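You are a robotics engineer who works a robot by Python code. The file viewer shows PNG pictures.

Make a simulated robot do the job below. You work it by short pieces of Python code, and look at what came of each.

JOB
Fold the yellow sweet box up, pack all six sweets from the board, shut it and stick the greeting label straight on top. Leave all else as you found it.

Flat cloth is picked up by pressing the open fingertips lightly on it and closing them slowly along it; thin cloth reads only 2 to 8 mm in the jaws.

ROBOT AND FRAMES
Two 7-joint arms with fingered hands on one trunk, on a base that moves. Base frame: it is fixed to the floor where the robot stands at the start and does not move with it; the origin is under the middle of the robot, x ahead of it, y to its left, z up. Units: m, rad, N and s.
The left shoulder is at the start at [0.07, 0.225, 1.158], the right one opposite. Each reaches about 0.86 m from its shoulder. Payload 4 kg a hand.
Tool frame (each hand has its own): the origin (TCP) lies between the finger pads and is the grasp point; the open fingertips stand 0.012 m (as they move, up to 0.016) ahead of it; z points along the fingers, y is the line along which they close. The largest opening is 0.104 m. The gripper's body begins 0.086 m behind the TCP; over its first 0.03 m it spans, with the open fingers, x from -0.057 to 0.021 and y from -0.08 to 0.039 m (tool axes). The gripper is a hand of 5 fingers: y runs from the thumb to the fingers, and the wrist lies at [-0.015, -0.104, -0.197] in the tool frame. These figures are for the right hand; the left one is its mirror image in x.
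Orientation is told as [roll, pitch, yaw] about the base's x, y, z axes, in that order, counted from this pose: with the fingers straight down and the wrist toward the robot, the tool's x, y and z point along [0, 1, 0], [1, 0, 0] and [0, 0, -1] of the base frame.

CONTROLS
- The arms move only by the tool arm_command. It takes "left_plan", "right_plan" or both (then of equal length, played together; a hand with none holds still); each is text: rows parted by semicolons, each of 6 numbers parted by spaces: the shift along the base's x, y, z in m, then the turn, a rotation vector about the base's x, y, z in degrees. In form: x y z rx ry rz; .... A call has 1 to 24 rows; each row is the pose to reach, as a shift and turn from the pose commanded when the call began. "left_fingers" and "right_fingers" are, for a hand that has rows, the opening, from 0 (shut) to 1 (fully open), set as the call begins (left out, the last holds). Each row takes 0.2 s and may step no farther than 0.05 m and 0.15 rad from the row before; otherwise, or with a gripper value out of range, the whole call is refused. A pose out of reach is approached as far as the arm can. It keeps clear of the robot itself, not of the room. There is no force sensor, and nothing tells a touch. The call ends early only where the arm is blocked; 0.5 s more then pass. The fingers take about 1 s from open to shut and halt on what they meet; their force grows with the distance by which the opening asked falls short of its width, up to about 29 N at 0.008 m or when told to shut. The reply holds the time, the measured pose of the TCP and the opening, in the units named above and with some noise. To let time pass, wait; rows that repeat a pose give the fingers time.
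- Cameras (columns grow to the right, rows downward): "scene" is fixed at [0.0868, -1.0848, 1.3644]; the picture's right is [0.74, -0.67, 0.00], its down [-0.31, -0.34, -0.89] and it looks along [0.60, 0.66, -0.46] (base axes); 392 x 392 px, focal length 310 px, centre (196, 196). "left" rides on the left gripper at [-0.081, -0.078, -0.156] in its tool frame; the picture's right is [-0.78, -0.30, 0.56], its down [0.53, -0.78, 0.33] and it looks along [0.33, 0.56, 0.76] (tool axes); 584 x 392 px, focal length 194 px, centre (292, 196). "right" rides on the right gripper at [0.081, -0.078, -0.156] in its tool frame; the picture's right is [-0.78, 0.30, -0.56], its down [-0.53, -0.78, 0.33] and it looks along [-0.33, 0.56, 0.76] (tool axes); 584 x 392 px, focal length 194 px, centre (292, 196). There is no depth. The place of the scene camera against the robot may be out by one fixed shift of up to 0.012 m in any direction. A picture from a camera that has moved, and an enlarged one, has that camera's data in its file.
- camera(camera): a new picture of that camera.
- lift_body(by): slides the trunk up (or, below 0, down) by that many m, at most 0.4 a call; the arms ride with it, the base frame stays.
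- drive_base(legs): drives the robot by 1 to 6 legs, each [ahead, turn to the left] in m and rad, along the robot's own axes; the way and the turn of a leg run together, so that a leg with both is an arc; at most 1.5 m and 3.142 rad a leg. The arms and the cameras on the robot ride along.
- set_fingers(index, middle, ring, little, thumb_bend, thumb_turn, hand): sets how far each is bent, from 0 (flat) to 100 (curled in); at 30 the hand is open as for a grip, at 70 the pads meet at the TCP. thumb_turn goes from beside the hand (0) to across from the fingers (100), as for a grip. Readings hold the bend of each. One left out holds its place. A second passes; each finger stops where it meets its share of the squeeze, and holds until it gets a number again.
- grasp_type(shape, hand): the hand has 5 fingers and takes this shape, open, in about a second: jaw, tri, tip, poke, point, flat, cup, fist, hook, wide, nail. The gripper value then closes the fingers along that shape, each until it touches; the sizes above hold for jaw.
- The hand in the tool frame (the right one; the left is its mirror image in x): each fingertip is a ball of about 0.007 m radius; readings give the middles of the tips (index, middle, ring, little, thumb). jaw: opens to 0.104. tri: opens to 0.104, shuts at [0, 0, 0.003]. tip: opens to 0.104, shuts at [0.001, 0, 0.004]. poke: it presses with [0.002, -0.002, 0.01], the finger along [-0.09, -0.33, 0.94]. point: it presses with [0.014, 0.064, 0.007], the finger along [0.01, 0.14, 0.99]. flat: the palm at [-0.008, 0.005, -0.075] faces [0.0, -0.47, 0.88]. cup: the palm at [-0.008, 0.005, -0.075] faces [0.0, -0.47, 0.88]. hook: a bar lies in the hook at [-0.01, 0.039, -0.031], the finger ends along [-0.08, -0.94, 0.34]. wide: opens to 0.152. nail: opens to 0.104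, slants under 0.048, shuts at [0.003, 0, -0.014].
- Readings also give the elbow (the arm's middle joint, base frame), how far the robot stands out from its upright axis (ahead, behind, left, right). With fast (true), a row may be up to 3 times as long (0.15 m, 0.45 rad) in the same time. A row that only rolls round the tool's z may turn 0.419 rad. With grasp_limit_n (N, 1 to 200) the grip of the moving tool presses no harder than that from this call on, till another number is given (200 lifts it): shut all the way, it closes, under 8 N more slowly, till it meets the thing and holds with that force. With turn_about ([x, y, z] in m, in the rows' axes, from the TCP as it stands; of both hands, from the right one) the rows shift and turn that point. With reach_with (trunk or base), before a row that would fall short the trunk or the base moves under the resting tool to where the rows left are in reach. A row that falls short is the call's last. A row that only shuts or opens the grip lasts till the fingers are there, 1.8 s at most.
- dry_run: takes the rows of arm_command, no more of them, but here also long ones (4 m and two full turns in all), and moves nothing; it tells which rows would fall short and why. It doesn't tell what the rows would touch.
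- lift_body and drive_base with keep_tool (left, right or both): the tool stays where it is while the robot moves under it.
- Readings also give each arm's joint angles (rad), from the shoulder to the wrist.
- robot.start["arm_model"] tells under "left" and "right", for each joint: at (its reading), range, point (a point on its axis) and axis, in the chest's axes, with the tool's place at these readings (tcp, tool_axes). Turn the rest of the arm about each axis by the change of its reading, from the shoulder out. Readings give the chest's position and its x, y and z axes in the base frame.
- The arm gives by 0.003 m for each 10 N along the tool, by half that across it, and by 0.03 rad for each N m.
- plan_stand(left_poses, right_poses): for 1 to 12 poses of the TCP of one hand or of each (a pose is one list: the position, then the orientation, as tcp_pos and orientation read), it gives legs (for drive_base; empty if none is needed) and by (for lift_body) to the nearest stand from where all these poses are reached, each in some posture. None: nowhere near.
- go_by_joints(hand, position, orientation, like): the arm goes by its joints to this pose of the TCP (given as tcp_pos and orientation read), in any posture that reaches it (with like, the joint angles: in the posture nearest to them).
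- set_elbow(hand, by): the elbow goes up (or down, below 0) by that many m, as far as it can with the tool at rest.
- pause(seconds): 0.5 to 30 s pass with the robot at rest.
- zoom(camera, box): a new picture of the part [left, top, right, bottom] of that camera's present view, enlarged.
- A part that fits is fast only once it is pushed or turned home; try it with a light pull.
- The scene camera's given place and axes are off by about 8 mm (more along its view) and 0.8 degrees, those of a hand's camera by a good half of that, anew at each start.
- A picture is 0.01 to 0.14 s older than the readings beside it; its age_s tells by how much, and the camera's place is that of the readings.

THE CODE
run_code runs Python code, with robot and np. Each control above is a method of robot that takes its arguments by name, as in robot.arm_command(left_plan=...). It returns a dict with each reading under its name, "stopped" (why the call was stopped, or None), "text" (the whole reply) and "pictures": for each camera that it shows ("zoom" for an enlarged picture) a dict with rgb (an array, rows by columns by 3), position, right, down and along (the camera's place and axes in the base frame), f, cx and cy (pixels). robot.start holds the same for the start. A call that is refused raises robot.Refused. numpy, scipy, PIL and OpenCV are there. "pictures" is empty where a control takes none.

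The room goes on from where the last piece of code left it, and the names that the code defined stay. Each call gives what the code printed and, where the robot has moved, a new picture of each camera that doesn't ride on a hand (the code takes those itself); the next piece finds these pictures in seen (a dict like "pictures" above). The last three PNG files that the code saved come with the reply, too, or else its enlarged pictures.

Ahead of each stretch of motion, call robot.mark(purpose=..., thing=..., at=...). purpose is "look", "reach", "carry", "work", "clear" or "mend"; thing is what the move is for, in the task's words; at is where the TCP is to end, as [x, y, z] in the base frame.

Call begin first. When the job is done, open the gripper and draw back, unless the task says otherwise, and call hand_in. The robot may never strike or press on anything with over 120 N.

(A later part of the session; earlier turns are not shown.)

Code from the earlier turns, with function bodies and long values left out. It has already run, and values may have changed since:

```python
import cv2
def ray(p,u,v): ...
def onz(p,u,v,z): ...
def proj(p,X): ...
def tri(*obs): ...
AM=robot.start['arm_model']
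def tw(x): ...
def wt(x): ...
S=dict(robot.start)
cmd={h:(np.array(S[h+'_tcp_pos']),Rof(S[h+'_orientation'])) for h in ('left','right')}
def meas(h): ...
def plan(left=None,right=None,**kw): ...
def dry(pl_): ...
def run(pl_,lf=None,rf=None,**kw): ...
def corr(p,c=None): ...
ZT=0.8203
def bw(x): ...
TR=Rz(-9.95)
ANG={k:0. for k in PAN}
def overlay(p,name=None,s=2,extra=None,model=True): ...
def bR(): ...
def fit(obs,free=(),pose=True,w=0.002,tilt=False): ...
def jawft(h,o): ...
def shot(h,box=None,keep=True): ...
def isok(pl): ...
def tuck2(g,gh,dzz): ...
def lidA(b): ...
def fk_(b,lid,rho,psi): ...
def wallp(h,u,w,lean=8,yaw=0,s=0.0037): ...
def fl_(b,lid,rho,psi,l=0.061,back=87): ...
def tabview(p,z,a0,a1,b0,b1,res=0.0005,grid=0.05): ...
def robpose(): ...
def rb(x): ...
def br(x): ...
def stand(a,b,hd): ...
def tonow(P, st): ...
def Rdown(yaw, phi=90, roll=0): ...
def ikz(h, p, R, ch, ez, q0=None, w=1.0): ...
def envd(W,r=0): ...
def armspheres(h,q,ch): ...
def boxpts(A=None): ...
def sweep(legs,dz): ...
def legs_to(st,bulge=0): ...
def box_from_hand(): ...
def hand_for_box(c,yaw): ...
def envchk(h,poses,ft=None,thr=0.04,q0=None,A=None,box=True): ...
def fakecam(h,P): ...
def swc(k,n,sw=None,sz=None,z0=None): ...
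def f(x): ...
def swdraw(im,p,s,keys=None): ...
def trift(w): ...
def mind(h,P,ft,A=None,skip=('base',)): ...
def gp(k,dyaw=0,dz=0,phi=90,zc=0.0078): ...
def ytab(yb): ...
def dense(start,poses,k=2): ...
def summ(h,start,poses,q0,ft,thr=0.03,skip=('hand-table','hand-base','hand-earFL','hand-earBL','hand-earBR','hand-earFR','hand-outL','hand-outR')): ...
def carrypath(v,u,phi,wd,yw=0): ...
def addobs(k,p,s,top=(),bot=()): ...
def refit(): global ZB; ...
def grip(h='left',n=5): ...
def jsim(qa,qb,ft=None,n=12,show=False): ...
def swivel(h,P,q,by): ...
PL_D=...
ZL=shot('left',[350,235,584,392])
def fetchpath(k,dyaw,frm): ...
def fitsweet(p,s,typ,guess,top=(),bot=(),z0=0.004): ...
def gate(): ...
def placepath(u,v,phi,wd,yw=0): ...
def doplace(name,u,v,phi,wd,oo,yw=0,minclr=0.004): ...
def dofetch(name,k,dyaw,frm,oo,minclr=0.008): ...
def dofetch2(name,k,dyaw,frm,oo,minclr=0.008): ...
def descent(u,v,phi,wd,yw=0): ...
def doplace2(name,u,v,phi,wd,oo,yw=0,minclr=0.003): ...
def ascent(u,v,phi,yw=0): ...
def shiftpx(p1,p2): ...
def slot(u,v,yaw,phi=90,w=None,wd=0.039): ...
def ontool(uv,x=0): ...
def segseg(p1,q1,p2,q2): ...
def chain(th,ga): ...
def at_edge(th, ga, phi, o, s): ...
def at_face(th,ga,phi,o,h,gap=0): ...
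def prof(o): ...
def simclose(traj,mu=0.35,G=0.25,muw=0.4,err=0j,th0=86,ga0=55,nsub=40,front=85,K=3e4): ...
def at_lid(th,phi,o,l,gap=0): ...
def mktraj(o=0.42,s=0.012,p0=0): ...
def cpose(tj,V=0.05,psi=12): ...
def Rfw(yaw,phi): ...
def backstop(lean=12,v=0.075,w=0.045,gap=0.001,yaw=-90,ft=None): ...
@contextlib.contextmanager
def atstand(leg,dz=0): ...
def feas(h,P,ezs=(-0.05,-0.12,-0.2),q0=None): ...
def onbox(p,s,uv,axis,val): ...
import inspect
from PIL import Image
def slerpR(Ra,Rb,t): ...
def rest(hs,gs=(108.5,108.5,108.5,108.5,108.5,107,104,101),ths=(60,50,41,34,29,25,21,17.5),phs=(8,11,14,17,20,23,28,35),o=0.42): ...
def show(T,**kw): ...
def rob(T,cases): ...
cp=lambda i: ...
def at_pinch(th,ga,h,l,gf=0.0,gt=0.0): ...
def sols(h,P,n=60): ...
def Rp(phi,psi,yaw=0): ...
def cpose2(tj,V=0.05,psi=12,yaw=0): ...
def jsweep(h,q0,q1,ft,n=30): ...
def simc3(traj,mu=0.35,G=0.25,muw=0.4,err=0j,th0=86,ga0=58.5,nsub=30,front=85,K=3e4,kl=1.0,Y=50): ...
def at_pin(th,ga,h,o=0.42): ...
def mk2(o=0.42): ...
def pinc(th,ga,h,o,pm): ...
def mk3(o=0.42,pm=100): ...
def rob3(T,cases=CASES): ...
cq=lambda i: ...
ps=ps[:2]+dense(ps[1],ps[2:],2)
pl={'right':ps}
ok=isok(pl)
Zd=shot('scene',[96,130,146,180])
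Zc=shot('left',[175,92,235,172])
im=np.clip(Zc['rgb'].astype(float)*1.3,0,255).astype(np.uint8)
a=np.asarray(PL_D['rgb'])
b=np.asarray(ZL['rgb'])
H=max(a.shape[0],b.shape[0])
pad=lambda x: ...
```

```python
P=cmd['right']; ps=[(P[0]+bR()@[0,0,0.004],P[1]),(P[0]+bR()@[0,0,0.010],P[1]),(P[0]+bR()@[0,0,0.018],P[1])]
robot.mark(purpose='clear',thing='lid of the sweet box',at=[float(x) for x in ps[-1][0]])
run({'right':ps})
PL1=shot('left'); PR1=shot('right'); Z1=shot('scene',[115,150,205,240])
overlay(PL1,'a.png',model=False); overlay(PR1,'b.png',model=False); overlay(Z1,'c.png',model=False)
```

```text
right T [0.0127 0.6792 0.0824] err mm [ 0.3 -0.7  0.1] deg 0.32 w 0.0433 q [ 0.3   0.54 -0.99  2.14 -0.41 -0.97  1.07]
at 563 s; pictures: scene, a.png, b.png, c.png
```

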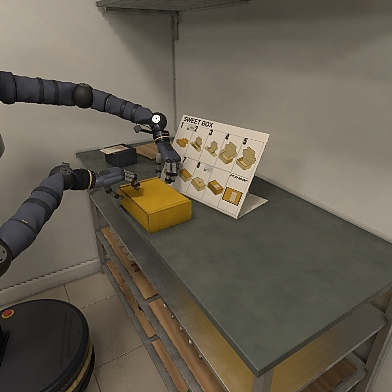

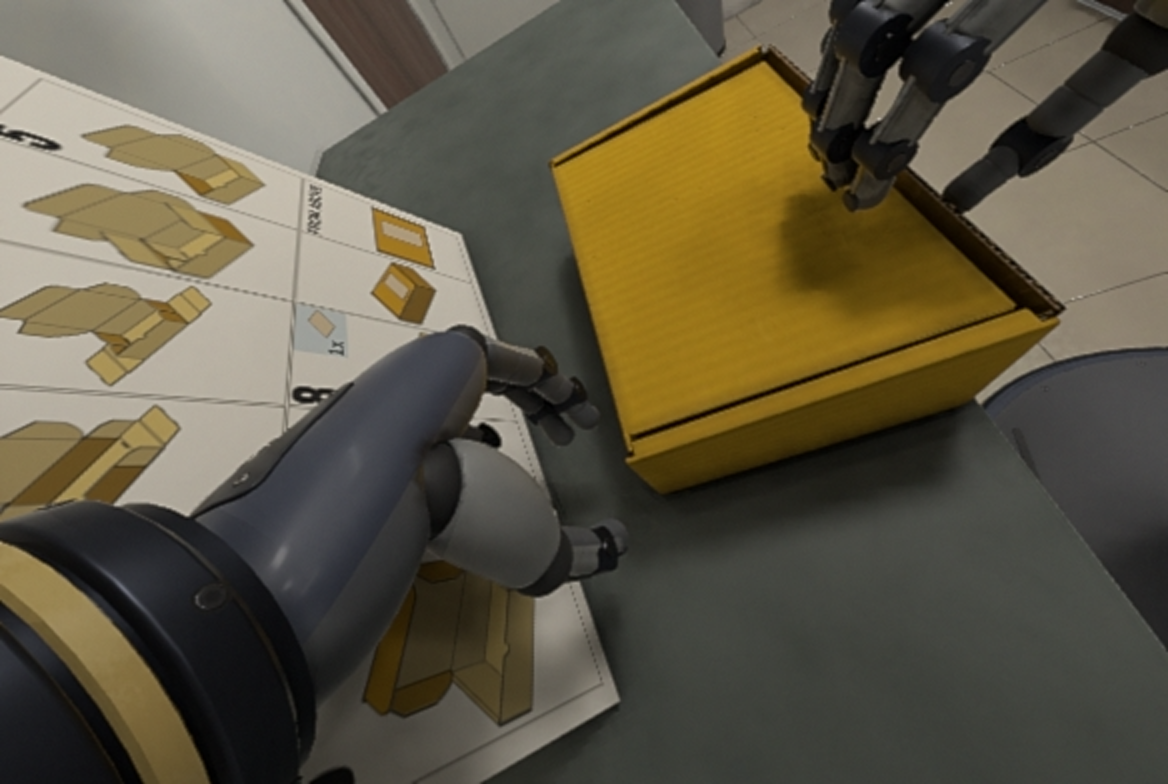

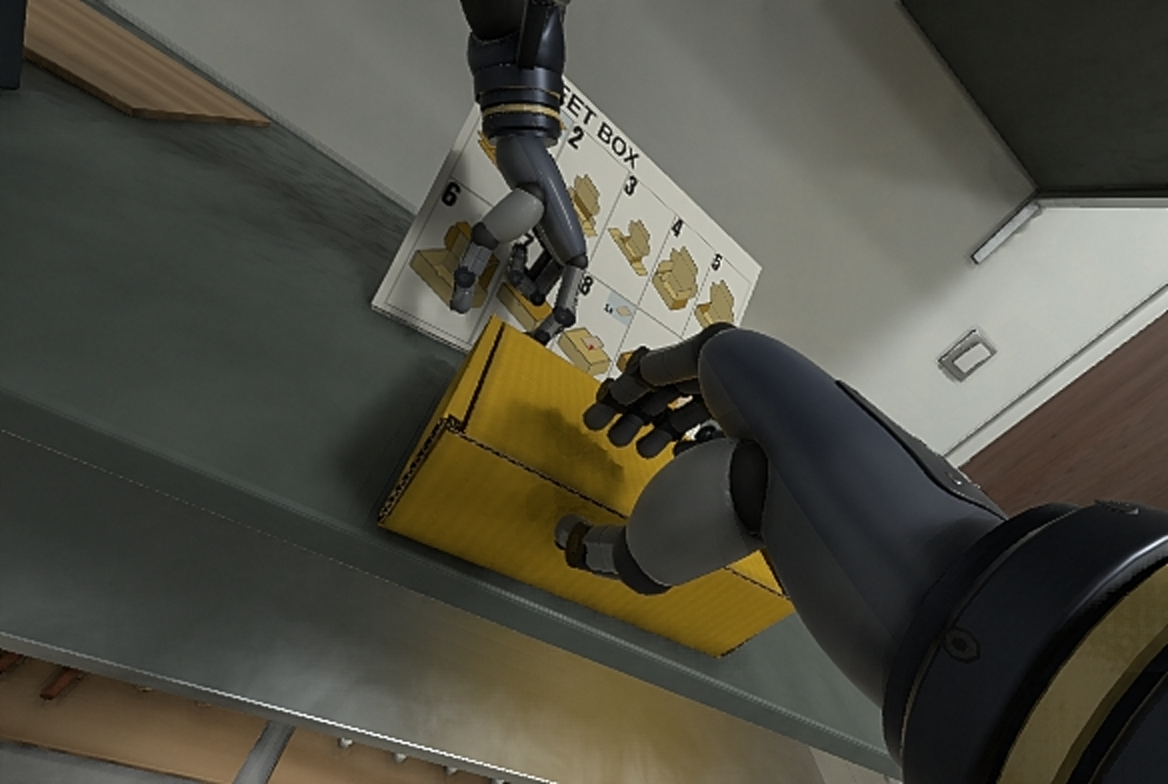

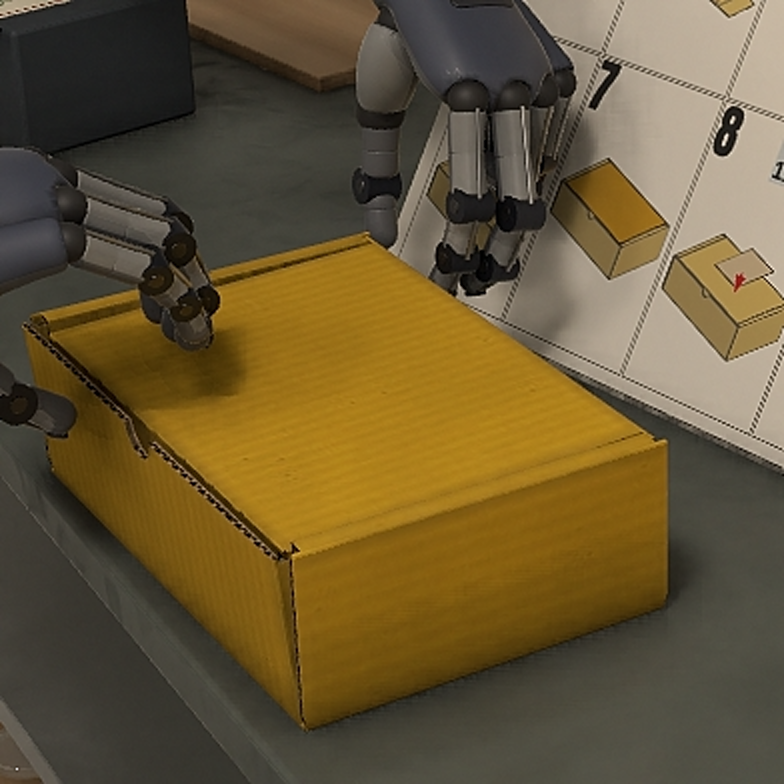

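```python
ANG['lid']=91; ANG['tuck']=88
fit([(Z1,2,dict(cutFR=(303,730),cutBR=(667,606),outRb=(667,440),outRf=(297,556),frontL=(24,326),outLb=(367,234))),
     (PL1,2,dict(outLb=(625,461),outLf=(1059,321),cutBL=(660,493),frontL=(1062,310),outRb=(550,162),frontR=(762,45))),
     (PR1,2,dict(cutFL=(378,526),frontL=(446,421),cutFR=(722,658),outLb=(491,314)))],free=('front',))
overlay(PL1,'a.png'); overlay(PR1,'b.png'); 
# label corners from the scene zoom and the earlier left-hand view
Lsc=dict(BL=(55,316),BR=(187,378),TL=(390,235),TR=(518,292))
Lz=dict(TL=(678-584,145),TR=(972-584,130))
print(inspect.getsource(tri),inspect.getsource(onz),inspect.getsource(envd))
for k in ('TL','TR'):
    o1,d1=ray(corr(Zd),Lsc[k][0]/2,Lsc[k][1]/2); o2,d2=ray(corr(ZL),*Lz[k])
    t=np.linalg.lstsq(np.c_[d1,-d2],o2-o1,rcond=None)[0]; print(k,wt(o1+d1*t[0]),wt(o2+d2*t[1]))
for k,uv in Lsc.items():
    o1,d1=ray(corr(Zd),uv[0]/2,uv[1]/2); print(k,wt(o1+d1*(0.892-o1[2])/d1[2]))
```

```text
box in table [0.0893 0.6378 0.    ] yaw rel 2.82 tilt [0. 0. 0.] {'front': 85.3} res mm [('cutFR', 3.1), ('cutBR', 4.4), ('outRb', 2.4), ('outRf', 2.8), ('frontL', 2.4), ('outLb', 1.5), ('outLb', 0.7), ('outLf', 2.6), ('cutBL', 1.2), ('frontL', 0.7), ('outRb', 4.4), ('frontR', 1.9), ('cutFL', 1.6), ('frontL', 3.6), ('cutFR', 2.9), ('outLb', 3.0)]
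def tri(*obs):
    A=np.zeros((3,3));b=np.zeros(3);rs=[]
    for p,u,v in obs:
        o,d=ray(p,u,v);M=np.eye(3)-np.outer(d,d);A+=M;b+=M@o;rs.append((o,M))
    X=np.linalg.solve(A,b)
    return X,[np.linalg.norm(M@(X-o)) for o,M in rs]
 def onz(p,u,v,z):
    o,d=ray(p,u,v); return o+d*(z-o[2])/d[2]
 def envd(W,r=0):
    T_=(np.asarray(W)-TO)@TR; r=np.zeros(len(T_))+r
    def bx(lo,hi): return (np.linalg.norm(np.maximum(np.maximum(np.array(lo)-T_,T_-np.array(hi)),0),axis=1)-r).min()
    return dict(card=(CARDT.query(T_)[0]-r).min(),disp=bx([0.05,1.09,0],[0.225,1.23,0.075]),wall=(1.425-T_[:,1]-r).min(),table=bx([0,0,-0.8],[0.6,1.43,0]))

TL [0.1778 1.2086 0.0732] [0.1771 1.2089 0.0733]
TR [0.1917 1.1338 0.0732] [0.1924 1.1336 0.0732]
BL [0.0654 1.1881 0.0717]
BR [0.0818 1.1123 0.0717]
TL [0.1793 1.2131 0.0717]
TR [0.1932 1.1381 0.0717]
at 563 s; pictures: a.png, b.png
```

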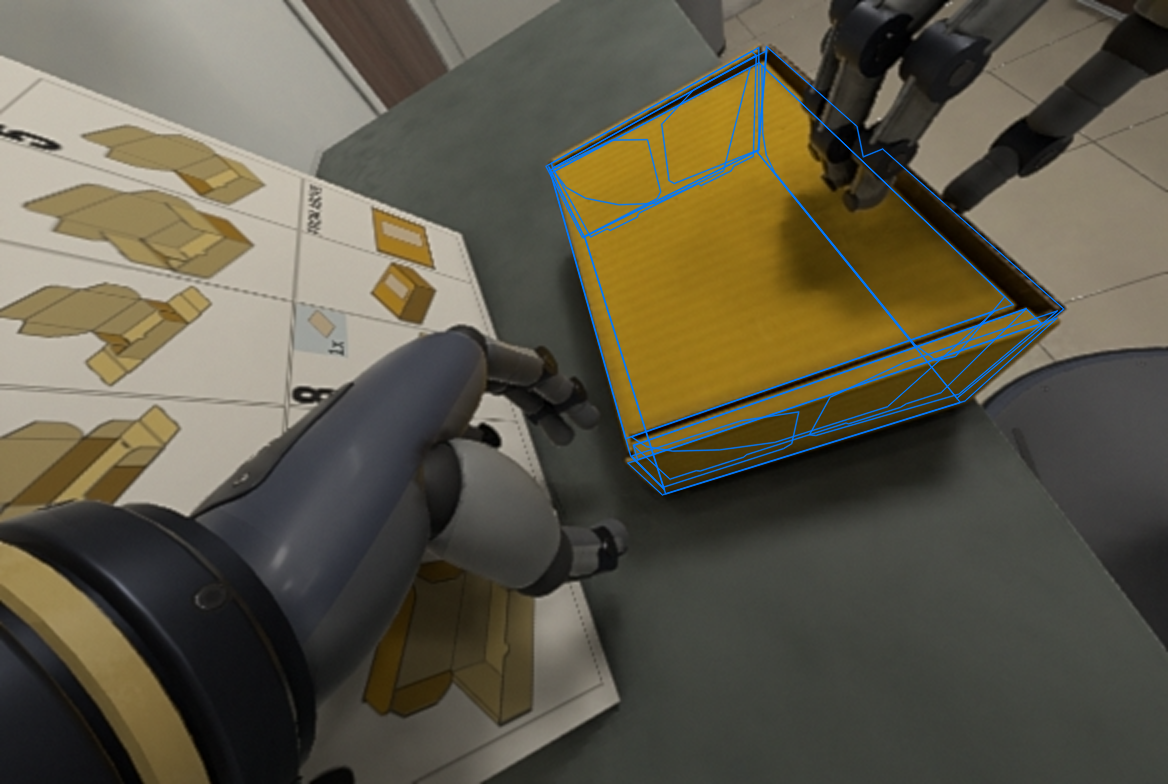

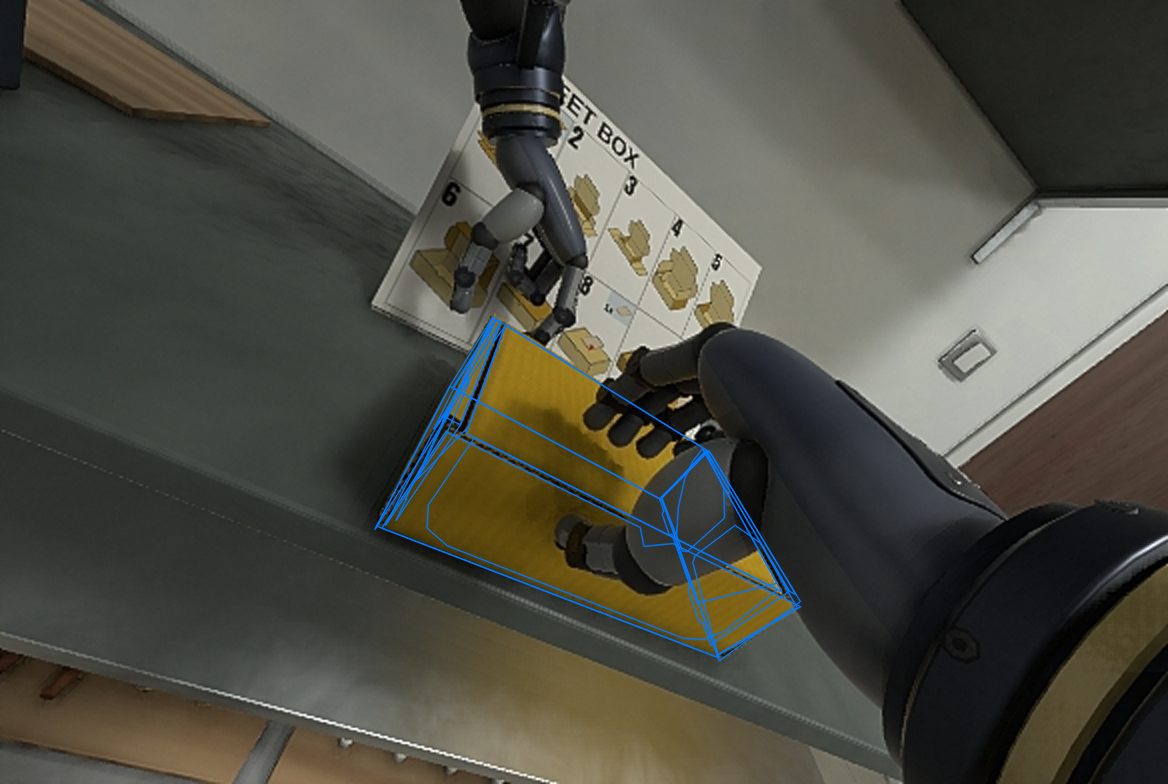

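```python
LYAW=11.8; LN=np.array([0.072,1.146,0.0732]); lu=np.array([np.cos(np.radians(LYAW)),np.sin(np.radians(LYAW)),0])
rg=np.array(AM['left']['range']); print(rg.T)
for yw in (0,-12):
    G=(tw(LN+lu*0.008),Rfw(yw,14)); L=(bw([-0.05,-0.0205,0.097]),Rfw(yw-LYAW+2.8,14))
    for nm,P in (('grasp',G),('lay',L)):
        s=sols('left',P,40); print(yw,nm); print(np.round(s[s[:,-1]>0.15][::2][:14],2))
```

```text
[[-1.1519 -0.4014 -2.5656  0.0349 -2.8623 -2.0071 -3.002 ]
 [ 2.9671  2.5656  2.5656  2.5133  2.8623  2.0071  3.002 ]]
0 grasp
[[-0.42  0.05  0.5   1.73 -0.12  0.63  0.38 -0.43  1.09  0.1   0.45]
 [-0.56  0.5   0.09  1.73 -2.3  -0.82  2.8  -0.41  1.23  0.15  0.2 ]
 [-0.56  0.68 -0.07  1.73  1.08  0.97 -0.48 -0.38  1.27  0.18  0.59]
 [-0.54  0.79 -0.19  1.73 -1.93 -1.08  2.61 -0.36  1.29  0.19  0.4 ]
 [-0.03  1.19 -1.07  1.73 -1.5  -1.58  2.53 -0.24  1.32  0.26  0.43]
 [ 0.22  1.22 -1.4   1.73  1.72  1.68 -0.6  -0.21  1.32  0.28  0.32]
 [ 0.5   1.22 -1.75  1.73  1.8   1.78 -0.58 -0.18  1.31  0.29  0.22]]
0 lay
[[ 0.21 -0.13 -1.02  1.27 -1.93 -1.2   1.84 -0.26  0.96  0.09  0.27]
 [ 0.29 -0.09 -1.14  1.27 -1.79 -1.29  1.81 -0.24  0.96  0.09  0.31]
 [ 0.43 -0.04 -1.34  1.27 -1.59 -1.44  1.79 -0.19  0.97  0.11  0.36]
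 [ 0.64 -0.02 -1.64  1.27 -1.29 -1.67  1.82 -0.14  0.96  0.14  0.34]
 [ 0.83 -0.06 -1.9   1.27 -1.02 -1.84  1.9  -0.1   0.94  0.18  0.16]]
-12 grasp
[[-0.16 -0.14  0.92  1.65  2.19 -1.   -2.01 -0.37  1.02  0.08  0.27]
 [-0.43  0.17  0.51  1.65 -0.26  0.75  0.66 -0.42  1.13  0.1   0.57]
 [-0.59  0.77 -0.04  1.65  0.89  0.97 -0.17 -0.37  1.29  0.2   0.57]
 [-0.03  1.25 -1.09  1.65  1.49  1.51 -0.39 -0.24  1.33  0.28  0.5 ]
 [ 0.37  1.28 -1.59  1.65 -1.54 -1.64  2.75 -0.2   1.33  0.3   0.25]
 [ 0.65  1.26 -1.95  1.65  1.68  1.73 -0.39 -0.18  1.32  0.31  0.28]]
-12 lay
[[ 0.19 -0.01 -1.    1.4   1.19  0.98 -1.2  -0.26  1.    0.08  0.39]
 [ 0.22  0.01 -1.05  1.4   1.24  1.02 -1.21 -0.25  1.    0.08  0.41]
 [ 0.28  0.04 -1.13  1.4   1.33  1.08 -1.23 -0.23  1.01  0.09  0.44]
 [ 0.54  0.11 -1.49  1.4   1.66  1.36 -1.26 -0.15  1.01  0.12  0.51]
 [ 0.71  0.11 -1.72  1.4  -1.28 -1.54  1.92 -0.11  0.99  0.15  0.47]
 [ 0.76  0.1  -1.78  1.4  -1.22 -1.59  1.94 -0.1   0.99  0.16  0.42]]
at 563 s; pictures: none, as the robot has not moved
```

```python
YW=-10
RG=Rfw(YW,14); PRE=(tw(LN-lu*0.04+[0,0,0.004]),RG)
RL0=cmd['left'][1]
RW=(bw([0.035,-0.085,0.135]),Rdown(ytab(60),90))
RR0=cmd['right'][1]
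wr=[(bw([-0.075,0.02,0.135]),slerpR(RR0,RW[1],0.25)),(bw([-0.02,-0.04,0.145]),slerpR(RR0,RW[1],0.65)),RW]
ftl=trift(0.04)
cands={
 'A':[(tw([0.17,0.80,0.115]),slerpR(RL0,RG,0.08)),(tw([0.10,0.90,0.15]),slerpR(RL0,RG,0.35)),(tw([0.02,1.03,0.13]),slerpR(RL0,RG,0.75)),(tw([0.0,1.115,0.09]),RG),PRE],
 'B':[(tw([0.17,0.80,0.115]),Rfw(-75,88)),(tw([0.13,0.88,0.16]),Rfw(-60,50)),(tw([0.04,1.0,0.14]),Rfw(-35,20)),(tw([0.0,1.115,0.09]),RG),PRE],
 'C':[(tw([0.17,0.80,0.115]),Rfw(-70,92)),(tw([0.08,0.90,0.13]),Rfw(-30,75)),(tw([0.02,1.03,0.12]),Rfw(-10,45)),(tw([0.0,1.115,0.09]),Rfw(-10,20)),PRE]}
for k,wl in cands.items():
    pl=plan(left=wl,right=wr); print(k,len(pl['left']))
    q=summ('left',cmd['left'],pl['left'],S['left_joint angles'],ftl,thr=0.04); print(np.round(q,2)); print(isok(pl))
q=summ('right',cmd['right'],pl['right'],S['right_joint angles'],jawft('right',0.42),thr=0.04); print(np.round(q,2))
```

```text
A 18
  n18 q1 0.13..1.60 q2 0.44..1.57 q3min -1.94 q4 0.99..2.30 q6min -1.74 q7max 2.63 emax 0.000 elbowz 0.30..0.40 {'hand-card': (37, 0), 'hand-disp': (13, 17), 'hand-back': (8, 0), 'hand-lid': (8, 0), 'hand-topL': (14, 1), 'hand-inL': (14, 1), 'hand-flapL': (14, 0), 'arm-wall': (19, 11)}
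[ 0.15  1.29 -1.45  1.78 -1.59 -1.71  2.63]
(True, 'every row is in reach')
B 19
  n19 q1 -0.56..1.57 q2 -0.14..1.20 q3min -1.87 q4 1.01..2.09 q6min -0.88 q7max -0.43 emax 0.000 elbowz 0.10..0.40 {'hand-card': (38, 0), 'hand-disp': (13, 18), 'hand-back': (8, 0), 'hand-lid': (8, 0), 'hand-topL': (13, 1), 'hand-inL': (13, 1), 'hand-flapL': (13, 1)}
[-0.44 -0.08  0.69  1.78  2.57 -0.84 -2.27]
(True, 'every row is in reach')
C 19
  n19 q1 0.69..1.71 q2 0.44..1.44 q3min -2.14 q4 1.01..2.46 q6min -1.88 q7max 2.64 emax 0.000 elbowz 0.31..0.43 {'hand-card': (37, 0), 'hand-disp': (13, 18), 'hand-back': (8, 0), 'hand-lid': (9, 0), 'hand-topL': (13, 1), 'hand-inL': (13, 1), 'hand-flapL': (12, 1), 'arm-wall': (32, 14)}
[ 0.69  1.26 -2.11  1.78 -1.46 -1.88  2.64]
(True, 'every row is in reach')
  n19 q1 0.31..1.23 q2 0.52..0.84 q3min -1.18 q4 1.15..2.24 q6min -1.21 q7max 1.05 emax 0.000 elbowz 0.13..0.31 {'hand-front': (8, 0), 'hand-lid': (16, 0), 'hand-tuck': (16, 0)}
[ 1.23  0.52 -1.17  1.15  1.69 -1.21 -0.88]
at 563 s; pictures: scene
```

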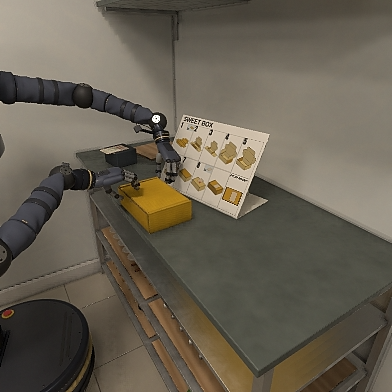

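```python
G=(tw(LN+lu*0.008),RG); RLAY=Rfw(YW-LYAW+2.8,14); LAY=(bw([-0.05,-0.0205,0.097]),RLAY)
carry=[G,(tw([0.0,1.11,0.12]),RG),(tw([0.0,0.9,0.15]),slerpR(RG,RLAY,0.5)),(bw([-0.055,0.0,0.135]),RLAY),LAY]
for k,wl in cands.items():
    pl=plan(left=wl); r=dry(pl); print(r.keys())
    pl=plan(left=wl+carry,dp=0.07,da=0.25); print(k,len(pl['left']),isok(pl))
    q=summ('left',cmd['left'],pl['left'],S['left_joint angles'],ftl,thr=0.04); print(np.round(q,2))
```

```text
dry(18 rows): every row is in reach
left fingertips at the last pose, as now bent (base frame): [[0.648, 0.215, 0.925], [0.653, 0.231, 0.925], [0.596, 0.27, 0.904], [0.594, 0.282, 0.905], [0.636, 0.229, 0.868]]
dict_keys(['stopped', 'text', 'every row is in reach', 'left fingertips at the last pose, as now bent (base frame)', 'pictures'])
A 20 (True, 'every row is in reach')
  n20 q1 0.16..1.57 q2 0.09..1.57 q3min -1.89 q4 1.04..2.30 q6min -1.76 q7max 2.70 emax 0.000 elbowz 0.12..0.40 {'hand-disp': (-8, 9), 'hand-front': (-8, 19), 'hand-back': (8, 0), 'hand-lid': (-8, 19), 'hand-tuck': (-7, 19), 'hand-topL': (13, 0), 'hand-inL': (13, 0), 'hand-flapL': (12, 0), 'arm-wall': (19, 6)}
[ 0.51  0.09 -1.45  1.38 -1.51 -1.37  1.86]
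dry(19 rows): every row is in reach
left fingertips at the last pose, as now bent (base frame): [[0.648, 0.215, 0.925], [0.653, 0.231, 0.925], [0.596, 0.27, 0.904], [0.594, 0.282, 0.905], [0.636, 0.229, 0.868]]
dict_keys(['stopped', 'text', 'every row is in reach', 'left fingertips at the last pose, as now bent (base frame)', 'pictures'])
B 20 (False, "left hand would fall short: row 15, 16, 17, 18, 19, 20 (row 15: the arm would meet the robot's body; short by 0.032 m and 0.017 rad; another posture of the arm ")
  n20 q1 -0.63..1.56 q2 -0.38..1.22 q3min -1.87 q4 1.08..2.17 q6min -0.85 q7max -0.43 emax 0.020 elbowz 0.09..0.40 {'hand-disp': (-4, 9), 'hand-front': (-8, 19), 'hand-back': (8, 0), 'hand-lid': (-8, 19), 'hand-tuck': (-7, 19), 'hand-topL': (13, 0), 'hand-inL': (13, 0), 'hand-flapL': (12, 0)}
[-0.19 -0.38 -0.27  1.58  2.56 -0.43 -2.98]
dry(19 rows): every row is in reach
left fingertips at the last pose, as now bent (base frame): [[0.648, 0.215, 0.925], [0.653, 0.231, 0.925], [0.596, 0.27, 0.904], [0.594, 0.282, 0.905], [0.636, 0.229, 0.868]]
dict_keys(['stopped', 'text', 'every row is in reach', 'left fingertips at the last pose, as now bent (base frame)', 'pictures'])
C 20 (True, 'every row is in reach')
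  n20 q1 0.66..1.68 q2 0.08..1.45 q3min -2.10 q4 1.08..2.46 q6min -1.87 q7max 2.68 emax 0.000 elbowz 0.16..0.42 {'hand-disp': (-8, 9), 'hand-front': (-8, 19), 'hand-back': (9, 0), 'hand-lid': (-8, 19), 'hand-tuck': (-7, 19), 'hand-topL': (13, 0), 'hand-inL': (13, 0), 'hand-flapL': (12, 0), 'arm-wall': (31, 7)}
[ 0.75  0.08 -1.78  1.38 -1.21 -1.61  1.92]
at 563 s; pictures: scene
```

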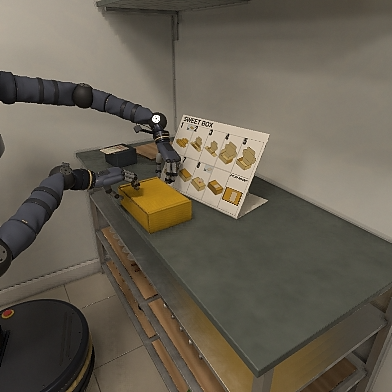

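```python
pl=plan(left=cands['C'],right=wr); ok=isok(pl); print(ok)
if ok[0]:
    robot.mark(purpose='reach',thing='greeting label',at=[float(x) for x in PRE[0]])
    run(pl,lf=0.33)
    print('elbows',wt(S['left_elbow']),wt(S['right_elbow']))
    PL1=shot('left'); PR1=shot('right'); Z1=shot('scene',[80,125,150,190])
    LC=[tw(LN+lu*a+np.array([-lu[1],lu[0],0])*b) for a,b in ((0,0.038),(0,-0.038),(0.116,0.038),(0.116,-0.038))]
    overlay(PL1,'a.png',extra=LC); overlay(PR1,'b.png',extra=[bw([a,-0.0205+b,0.072]) for a in (-0.058,0.058) for b in (-0.038,0.038)]); overlay(Z1,'c.png',extra=LC,model=False)
```

```text
(True, 'every row is in reach')
left T [0.0336 1.1385 0.0767] err mm [ 0.7  0.7 -0.5] deg 0.36 w 0.0321 q [ 0.6   1.27 -1.99  1.76 -1.48 -1.85  2.65]
right T [0.1285 0.5553 0.1348] err mm [ 0.   0.6 -0.2] deg 0.38 w 0.0434 q [ 1.26  0.53 -1.23  1.14  1.74 -1.18 -0.89]
elbows [-0.1886  1.3192  0.3061] [-0.2061  0.3843  0.3245]
at 567 s; pictures: scene, a.png, b.png, c.png
```

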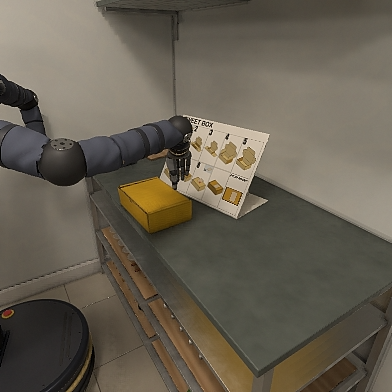

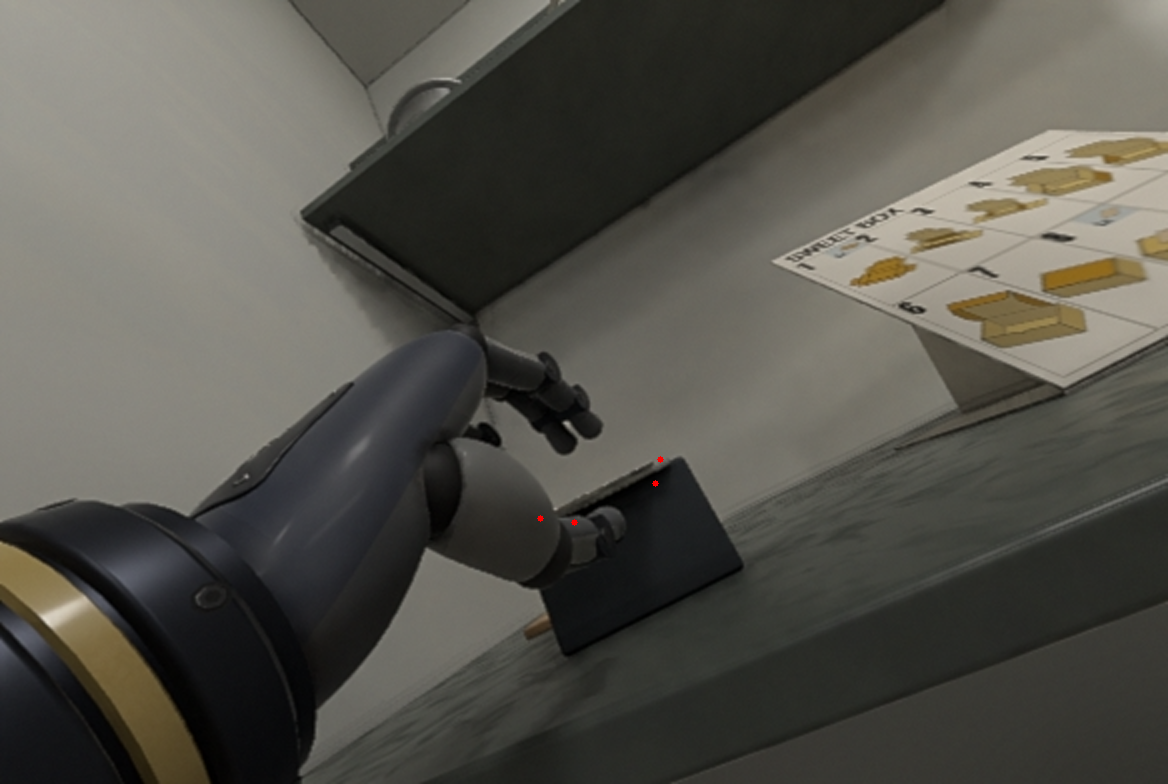

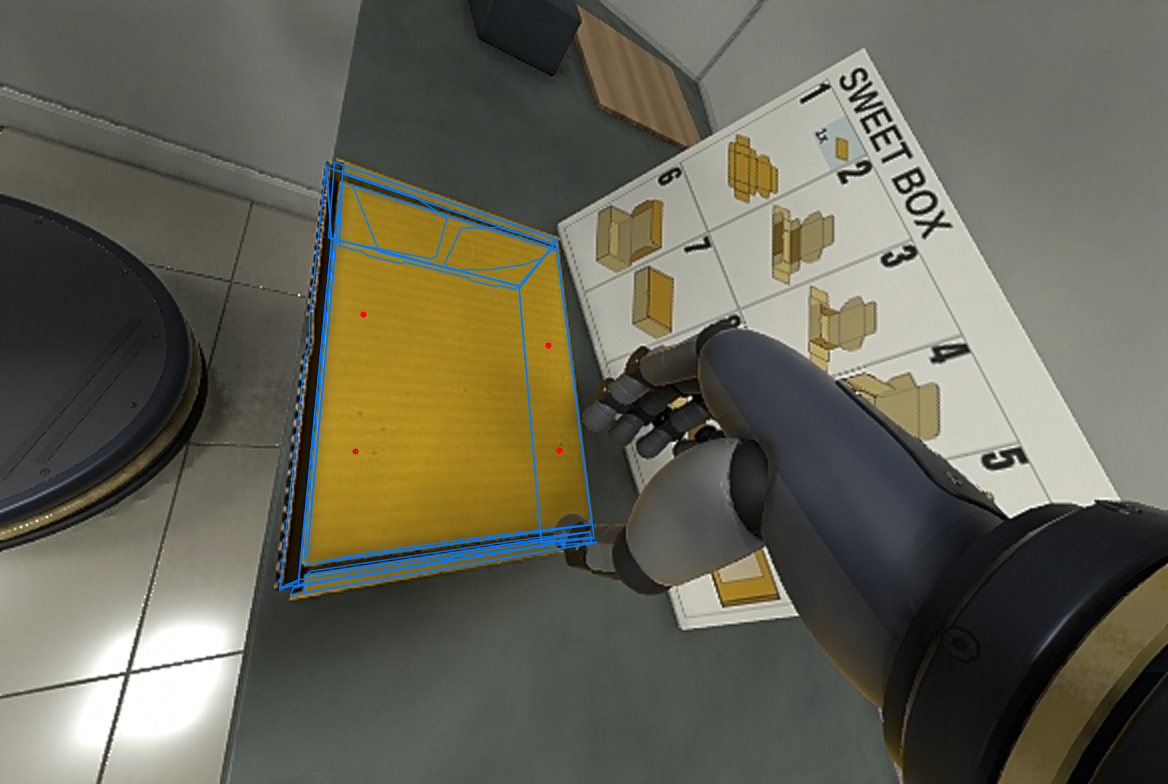

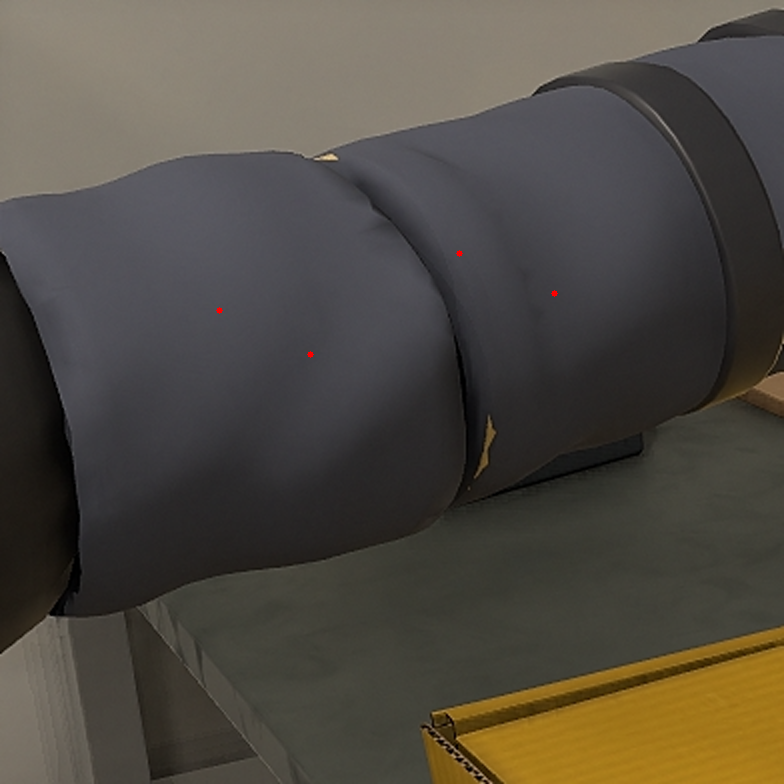

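```python
Zl=shot('left',[262,205,362,272])
im=overlay(Zl,None,model=False); im=np.clip((im/255.)**0.6*300,0,255).astype(np.uint8)
c=corr(Zl)
for X in LC: cv2.circle(im,tuple(np.round(proj(c,X)*2).astype(int)),4,(255,0,0),-1)
Image.fromarray(im).save('a.png')
overlay(Zd,'b.png',model=False,extra=LC)
for nm,uv in dict(lipR_near=(278,372),lipR_far=(301,362),dispFR=(327,368),dispFL=(127,277),dispBR=(628,288)).items():
    o1,d1=ray(corr(Zd),uv[0]/2,uv[1]/2); X=wt(o1+d1*(ZT+0.0725-o1[2])/d1[2]); print(nm,X,'along label',round((X-LN)@lu,4))
print(np.round(np.array(S['left_fingertips']),4), wt(np.array(Zl['position'])))
```

```text
lipR_near [0.1056 1.1015 0.0725] along label 0.0238
lipR_far [0.1142 1.1067 0.0725] along label 0.0333
dispFR [0.119  1.0976 0.0725] along label 0.0361
dispFL [0.0946 1.2115 0.0725] along label 0.0355
dispBR [0.2227 1.1221 0.0725] along label 0.1426
[[-0.0091  0.0234  0.0038]
 [ 0.0082  0.0234  0.0037]
 [ 0.0249 -0.0064 -0.0548]
 [ 0.0374 -0.0082 -0.0611]
 [-0.0004 -0.0252  0.0031]] [-0.1469  1.0876  0.039 ]
at 567 s; pictures: a.png, b.png
```

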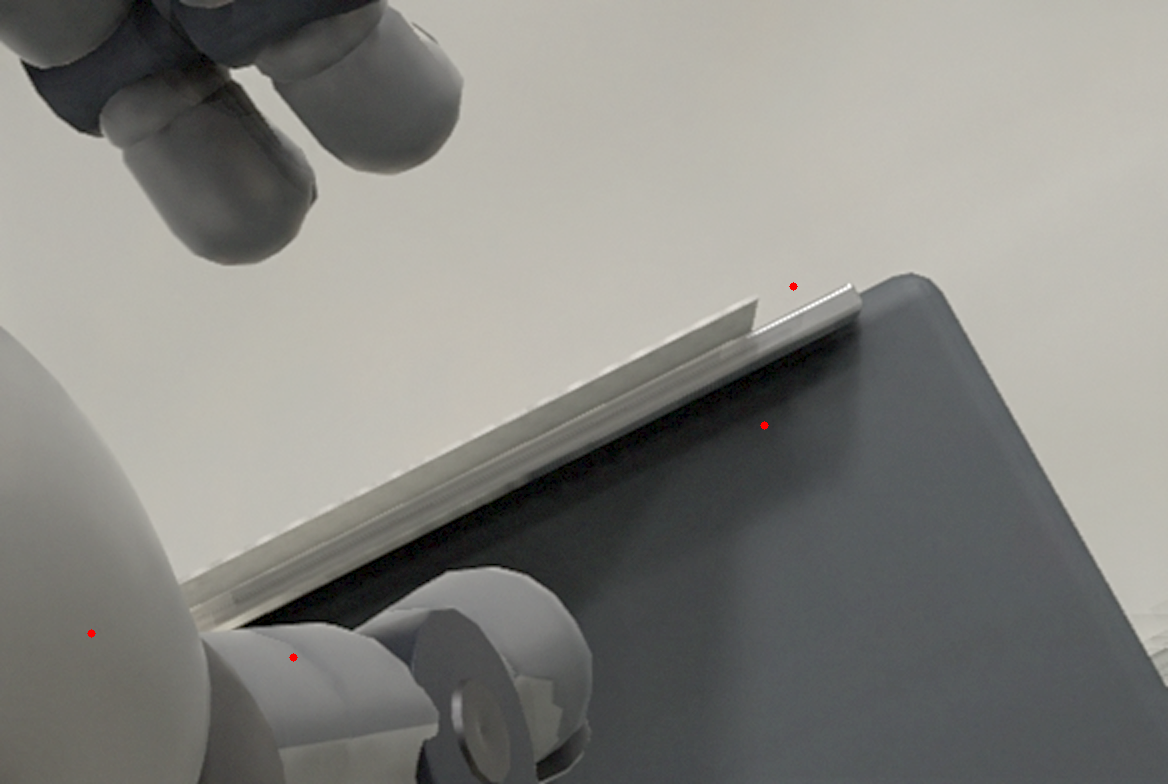

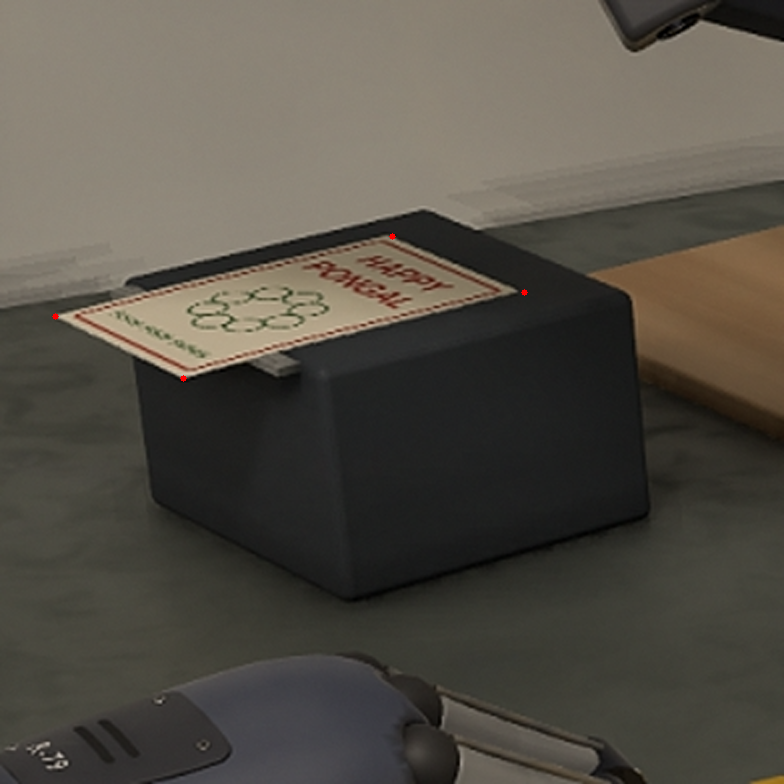

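```python
for nm,a,b in (('BR',(758,298),(187,378)),('lip',(851,284),(278,370)),('dispFR',(925,277),(327,368))):
    X,res=tri((corr(Zl),a[0]/2,a[1]/2),(corr(Zd),b[0]/2,b[1]/2)); X=wt(X); print(nm,X,np.round(res,4),'along',round((X-LN)@lu,4),'across',round((X-LN)@np.array([-lu[1],lu[0],0]),4))
X,res=tri((corr(PL1),743/2,567/2),(corr(Zd),348/2,601/2)); print('disp bottom FR',wt(X),res)
# near edge of the label in the left zoom, cut with the plane z=0.0735
for uv in ((758,298),(500,422),(185,580)):
    o1,d1=ray(corr(Zl),uv[0]/2,uv[1]/2); o1=wt(o1); d1=TR.T@d1; t=-((o1-LN)@lu)/(d1@lu); print(uv,o1+d1*t)
c=corr(Zl); W=meas('left')[0]+np.array(S['left_fingertips'])@meas('left')[1].T; print(proj(c,W)*2)
```

```text
BR [0.0815 1.1122 0.0729] [0.0011 0.0011] along 0.0024 across -0.0351
lip [0.1064 1.1052 0.073 ] [0.0012 0.0012] along 0.0254 across -0.047
dispFR [0.1193 1.0988 0.0724] [0.0003 0.0003] along 0.0366 across -0.0559
disp bottom FR [ 0.1177  1.0993 -0.    ] [np.float64(0.0010232439732807575), np.float64(0.0010232439732809167)]
(758, 298) [0.079  1.1123 0.0737]
(500, 422) [0.0733 1.1396 0.074 ]
(185, 580) [0.0663 1.1731 0.0738]
[[ 393.516    94.1762]
 [ 242.3223  191.5013]
 [-362.5226  484.5457]
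 [-566.7506  582.9151]
 [ 492.1586  672.054 ]]
at 567 s; pictures: none, as the robot has not moved
```

```python
lv=np.array([-lu[1],lu[0],0])
LN=np.array([0.0725,1.148,0.0735])
G=(tw(LN+lu*0.0125)-RG@np.array([0,0,0.0035])+tw([-0.0005,-0.0005,0.0003])-tw([0,0,0]),RG)
pl=plan(left=[(G[0]+TR@(-lu*0.02),RG,0.02),(G[0],RG,0.012)]); ok=isok(pl); print(ok,len(pl['left']))
if ok[0]:
    robot.mark(purpose='reach',thing='greeting label',at=[float(x) for x in G[0]])
    run(pl,lf=0.2)
    Za=shot('left',[262,195,362,262])
    grip('left',7)
    Zb=shot('left',[262,195,362,262])
    for p,n_ in ((Za,'a.png'),(Zb,'b.png')):
        im=overlay(p,None,model=False); Image.fromarray(np.clip((im/255.)**0.6*300,0,255).astype(np.uint8)).save(n_)
    print(np.round(np.array(S['left_fingertips']),4))
```

```text
(True, 'every row is in reach') 5
left T [0.0816 1.1528 0.0744] err mm [ 0.7  2.2 -0.2] deg 0.29 w 0.021 q [ 0.65  1.26 -1.94  1.66 -1.43 -1.74  2.74]
left T [0.0806 1.1518 0.0745] err mm [-0.3  1.1 -0.1] deg 0.31 w 0.0 q [ 0.65  1.26 -1.94  1.66 -1.43 -1.74  2.74]
[[-0.0089  0.0059  0.0041]
 [ 0.0087  0.0075  0.0046]
 [ 0.0249 -0.0064 -0.0548]
 [ 0.0359 -0.008  -0.062 ]
 [ 0.0008 -0.0088  0.0029]]
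at 570 s; pictures: scene, a.png, b.png
```

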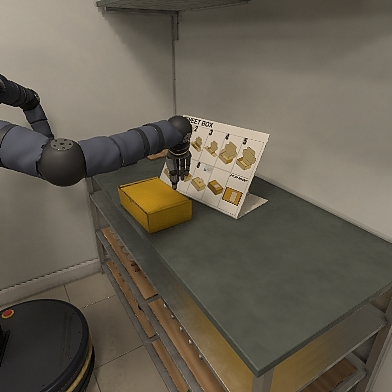

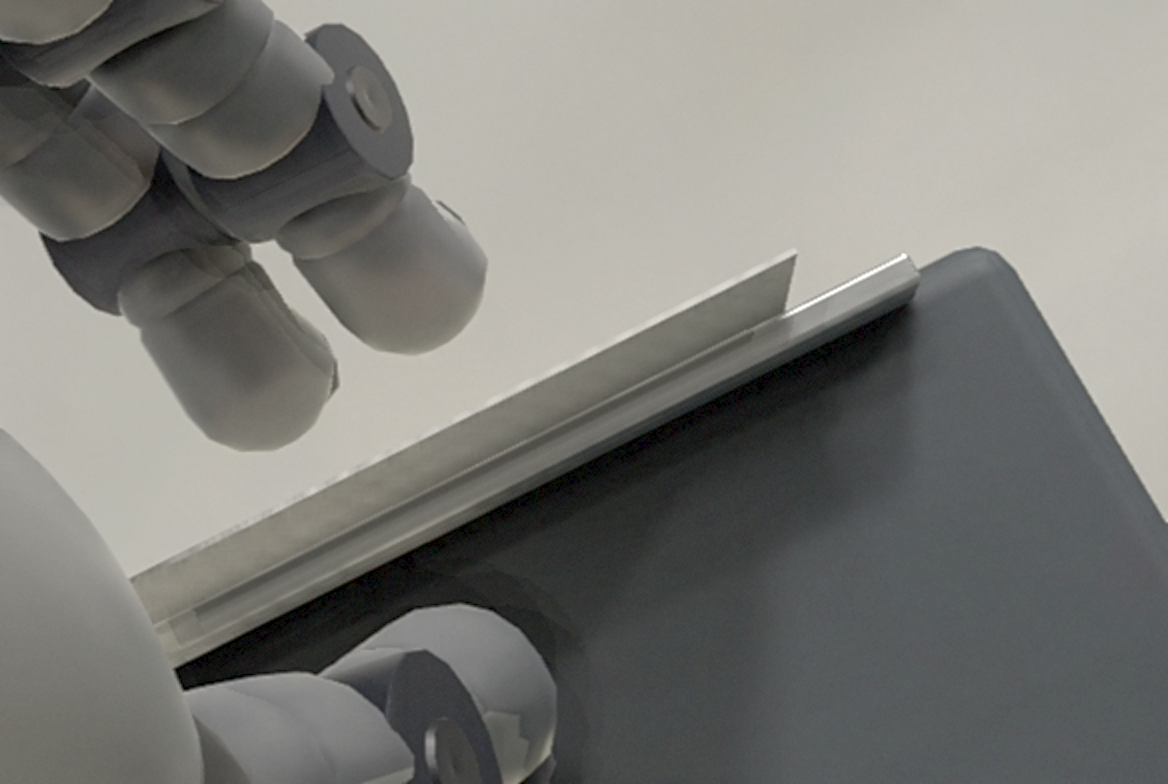

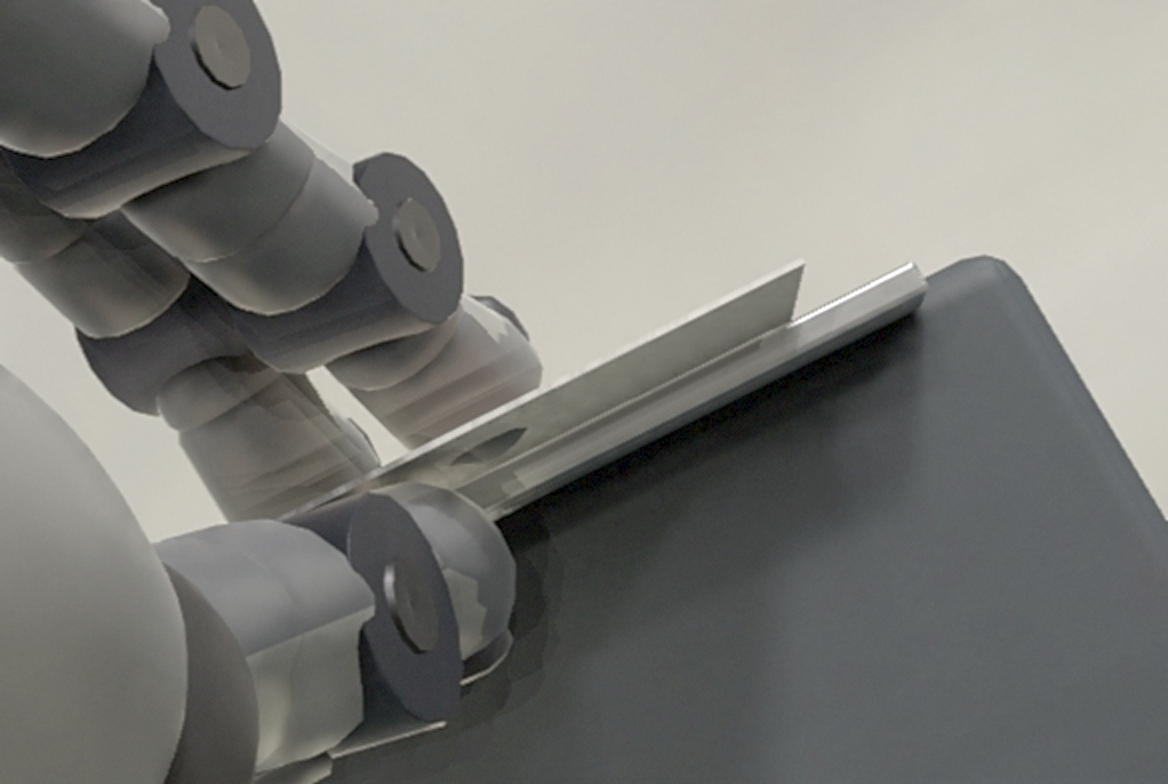

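```python
P=cmd['left']; Gm=meas('left')
ps=[(P[0]+TR@(-lu*d+np.array([0,0,z])),P[1]) for d,z in ((0.003,0.0005),(0.008,0.002),(0.015,0.005),(0.024,0.010),(0.033,0.017),(0.040,0.023))]
robot.mark(purpose='work',thing='greeting label',at=[float(x) for x in ps[-1][0]])
run({'left':ps})
Zb=shot('left',[242,170,402,277]); PL1=shot('left')
im=overlay(Zb,None,model=False); Image.fromarray(np.clip((im/255.)**0.6*300,0,255).astype(np.uint8)).save('a.png')
Zr=shot('right',[190,0,310,60]); overlay(Zr,'b.png',model=False)
print(np.round(np.array(S['left_fingertips']),4))
```

```text
left T [0.0435 1.1433 0.0975] err mm [ 1.8  0.8 -0.1] deg 0.3 w 0.0 q [ 0.61  1.34 -1.95  1.82 -1.49 -1.79  2.65]
[[-0.0081  0.0017  0.0038]
 [ 0.0084  0.0051  0.0042]
 [ 0.0252 -0.0051 -0.0651]
 [ 0.0371 -0.0065 -0.0699]
 [ 0.0006 -0.0085  0.0027]]
at 571 s; pictures: scene, a.png, b.png
```

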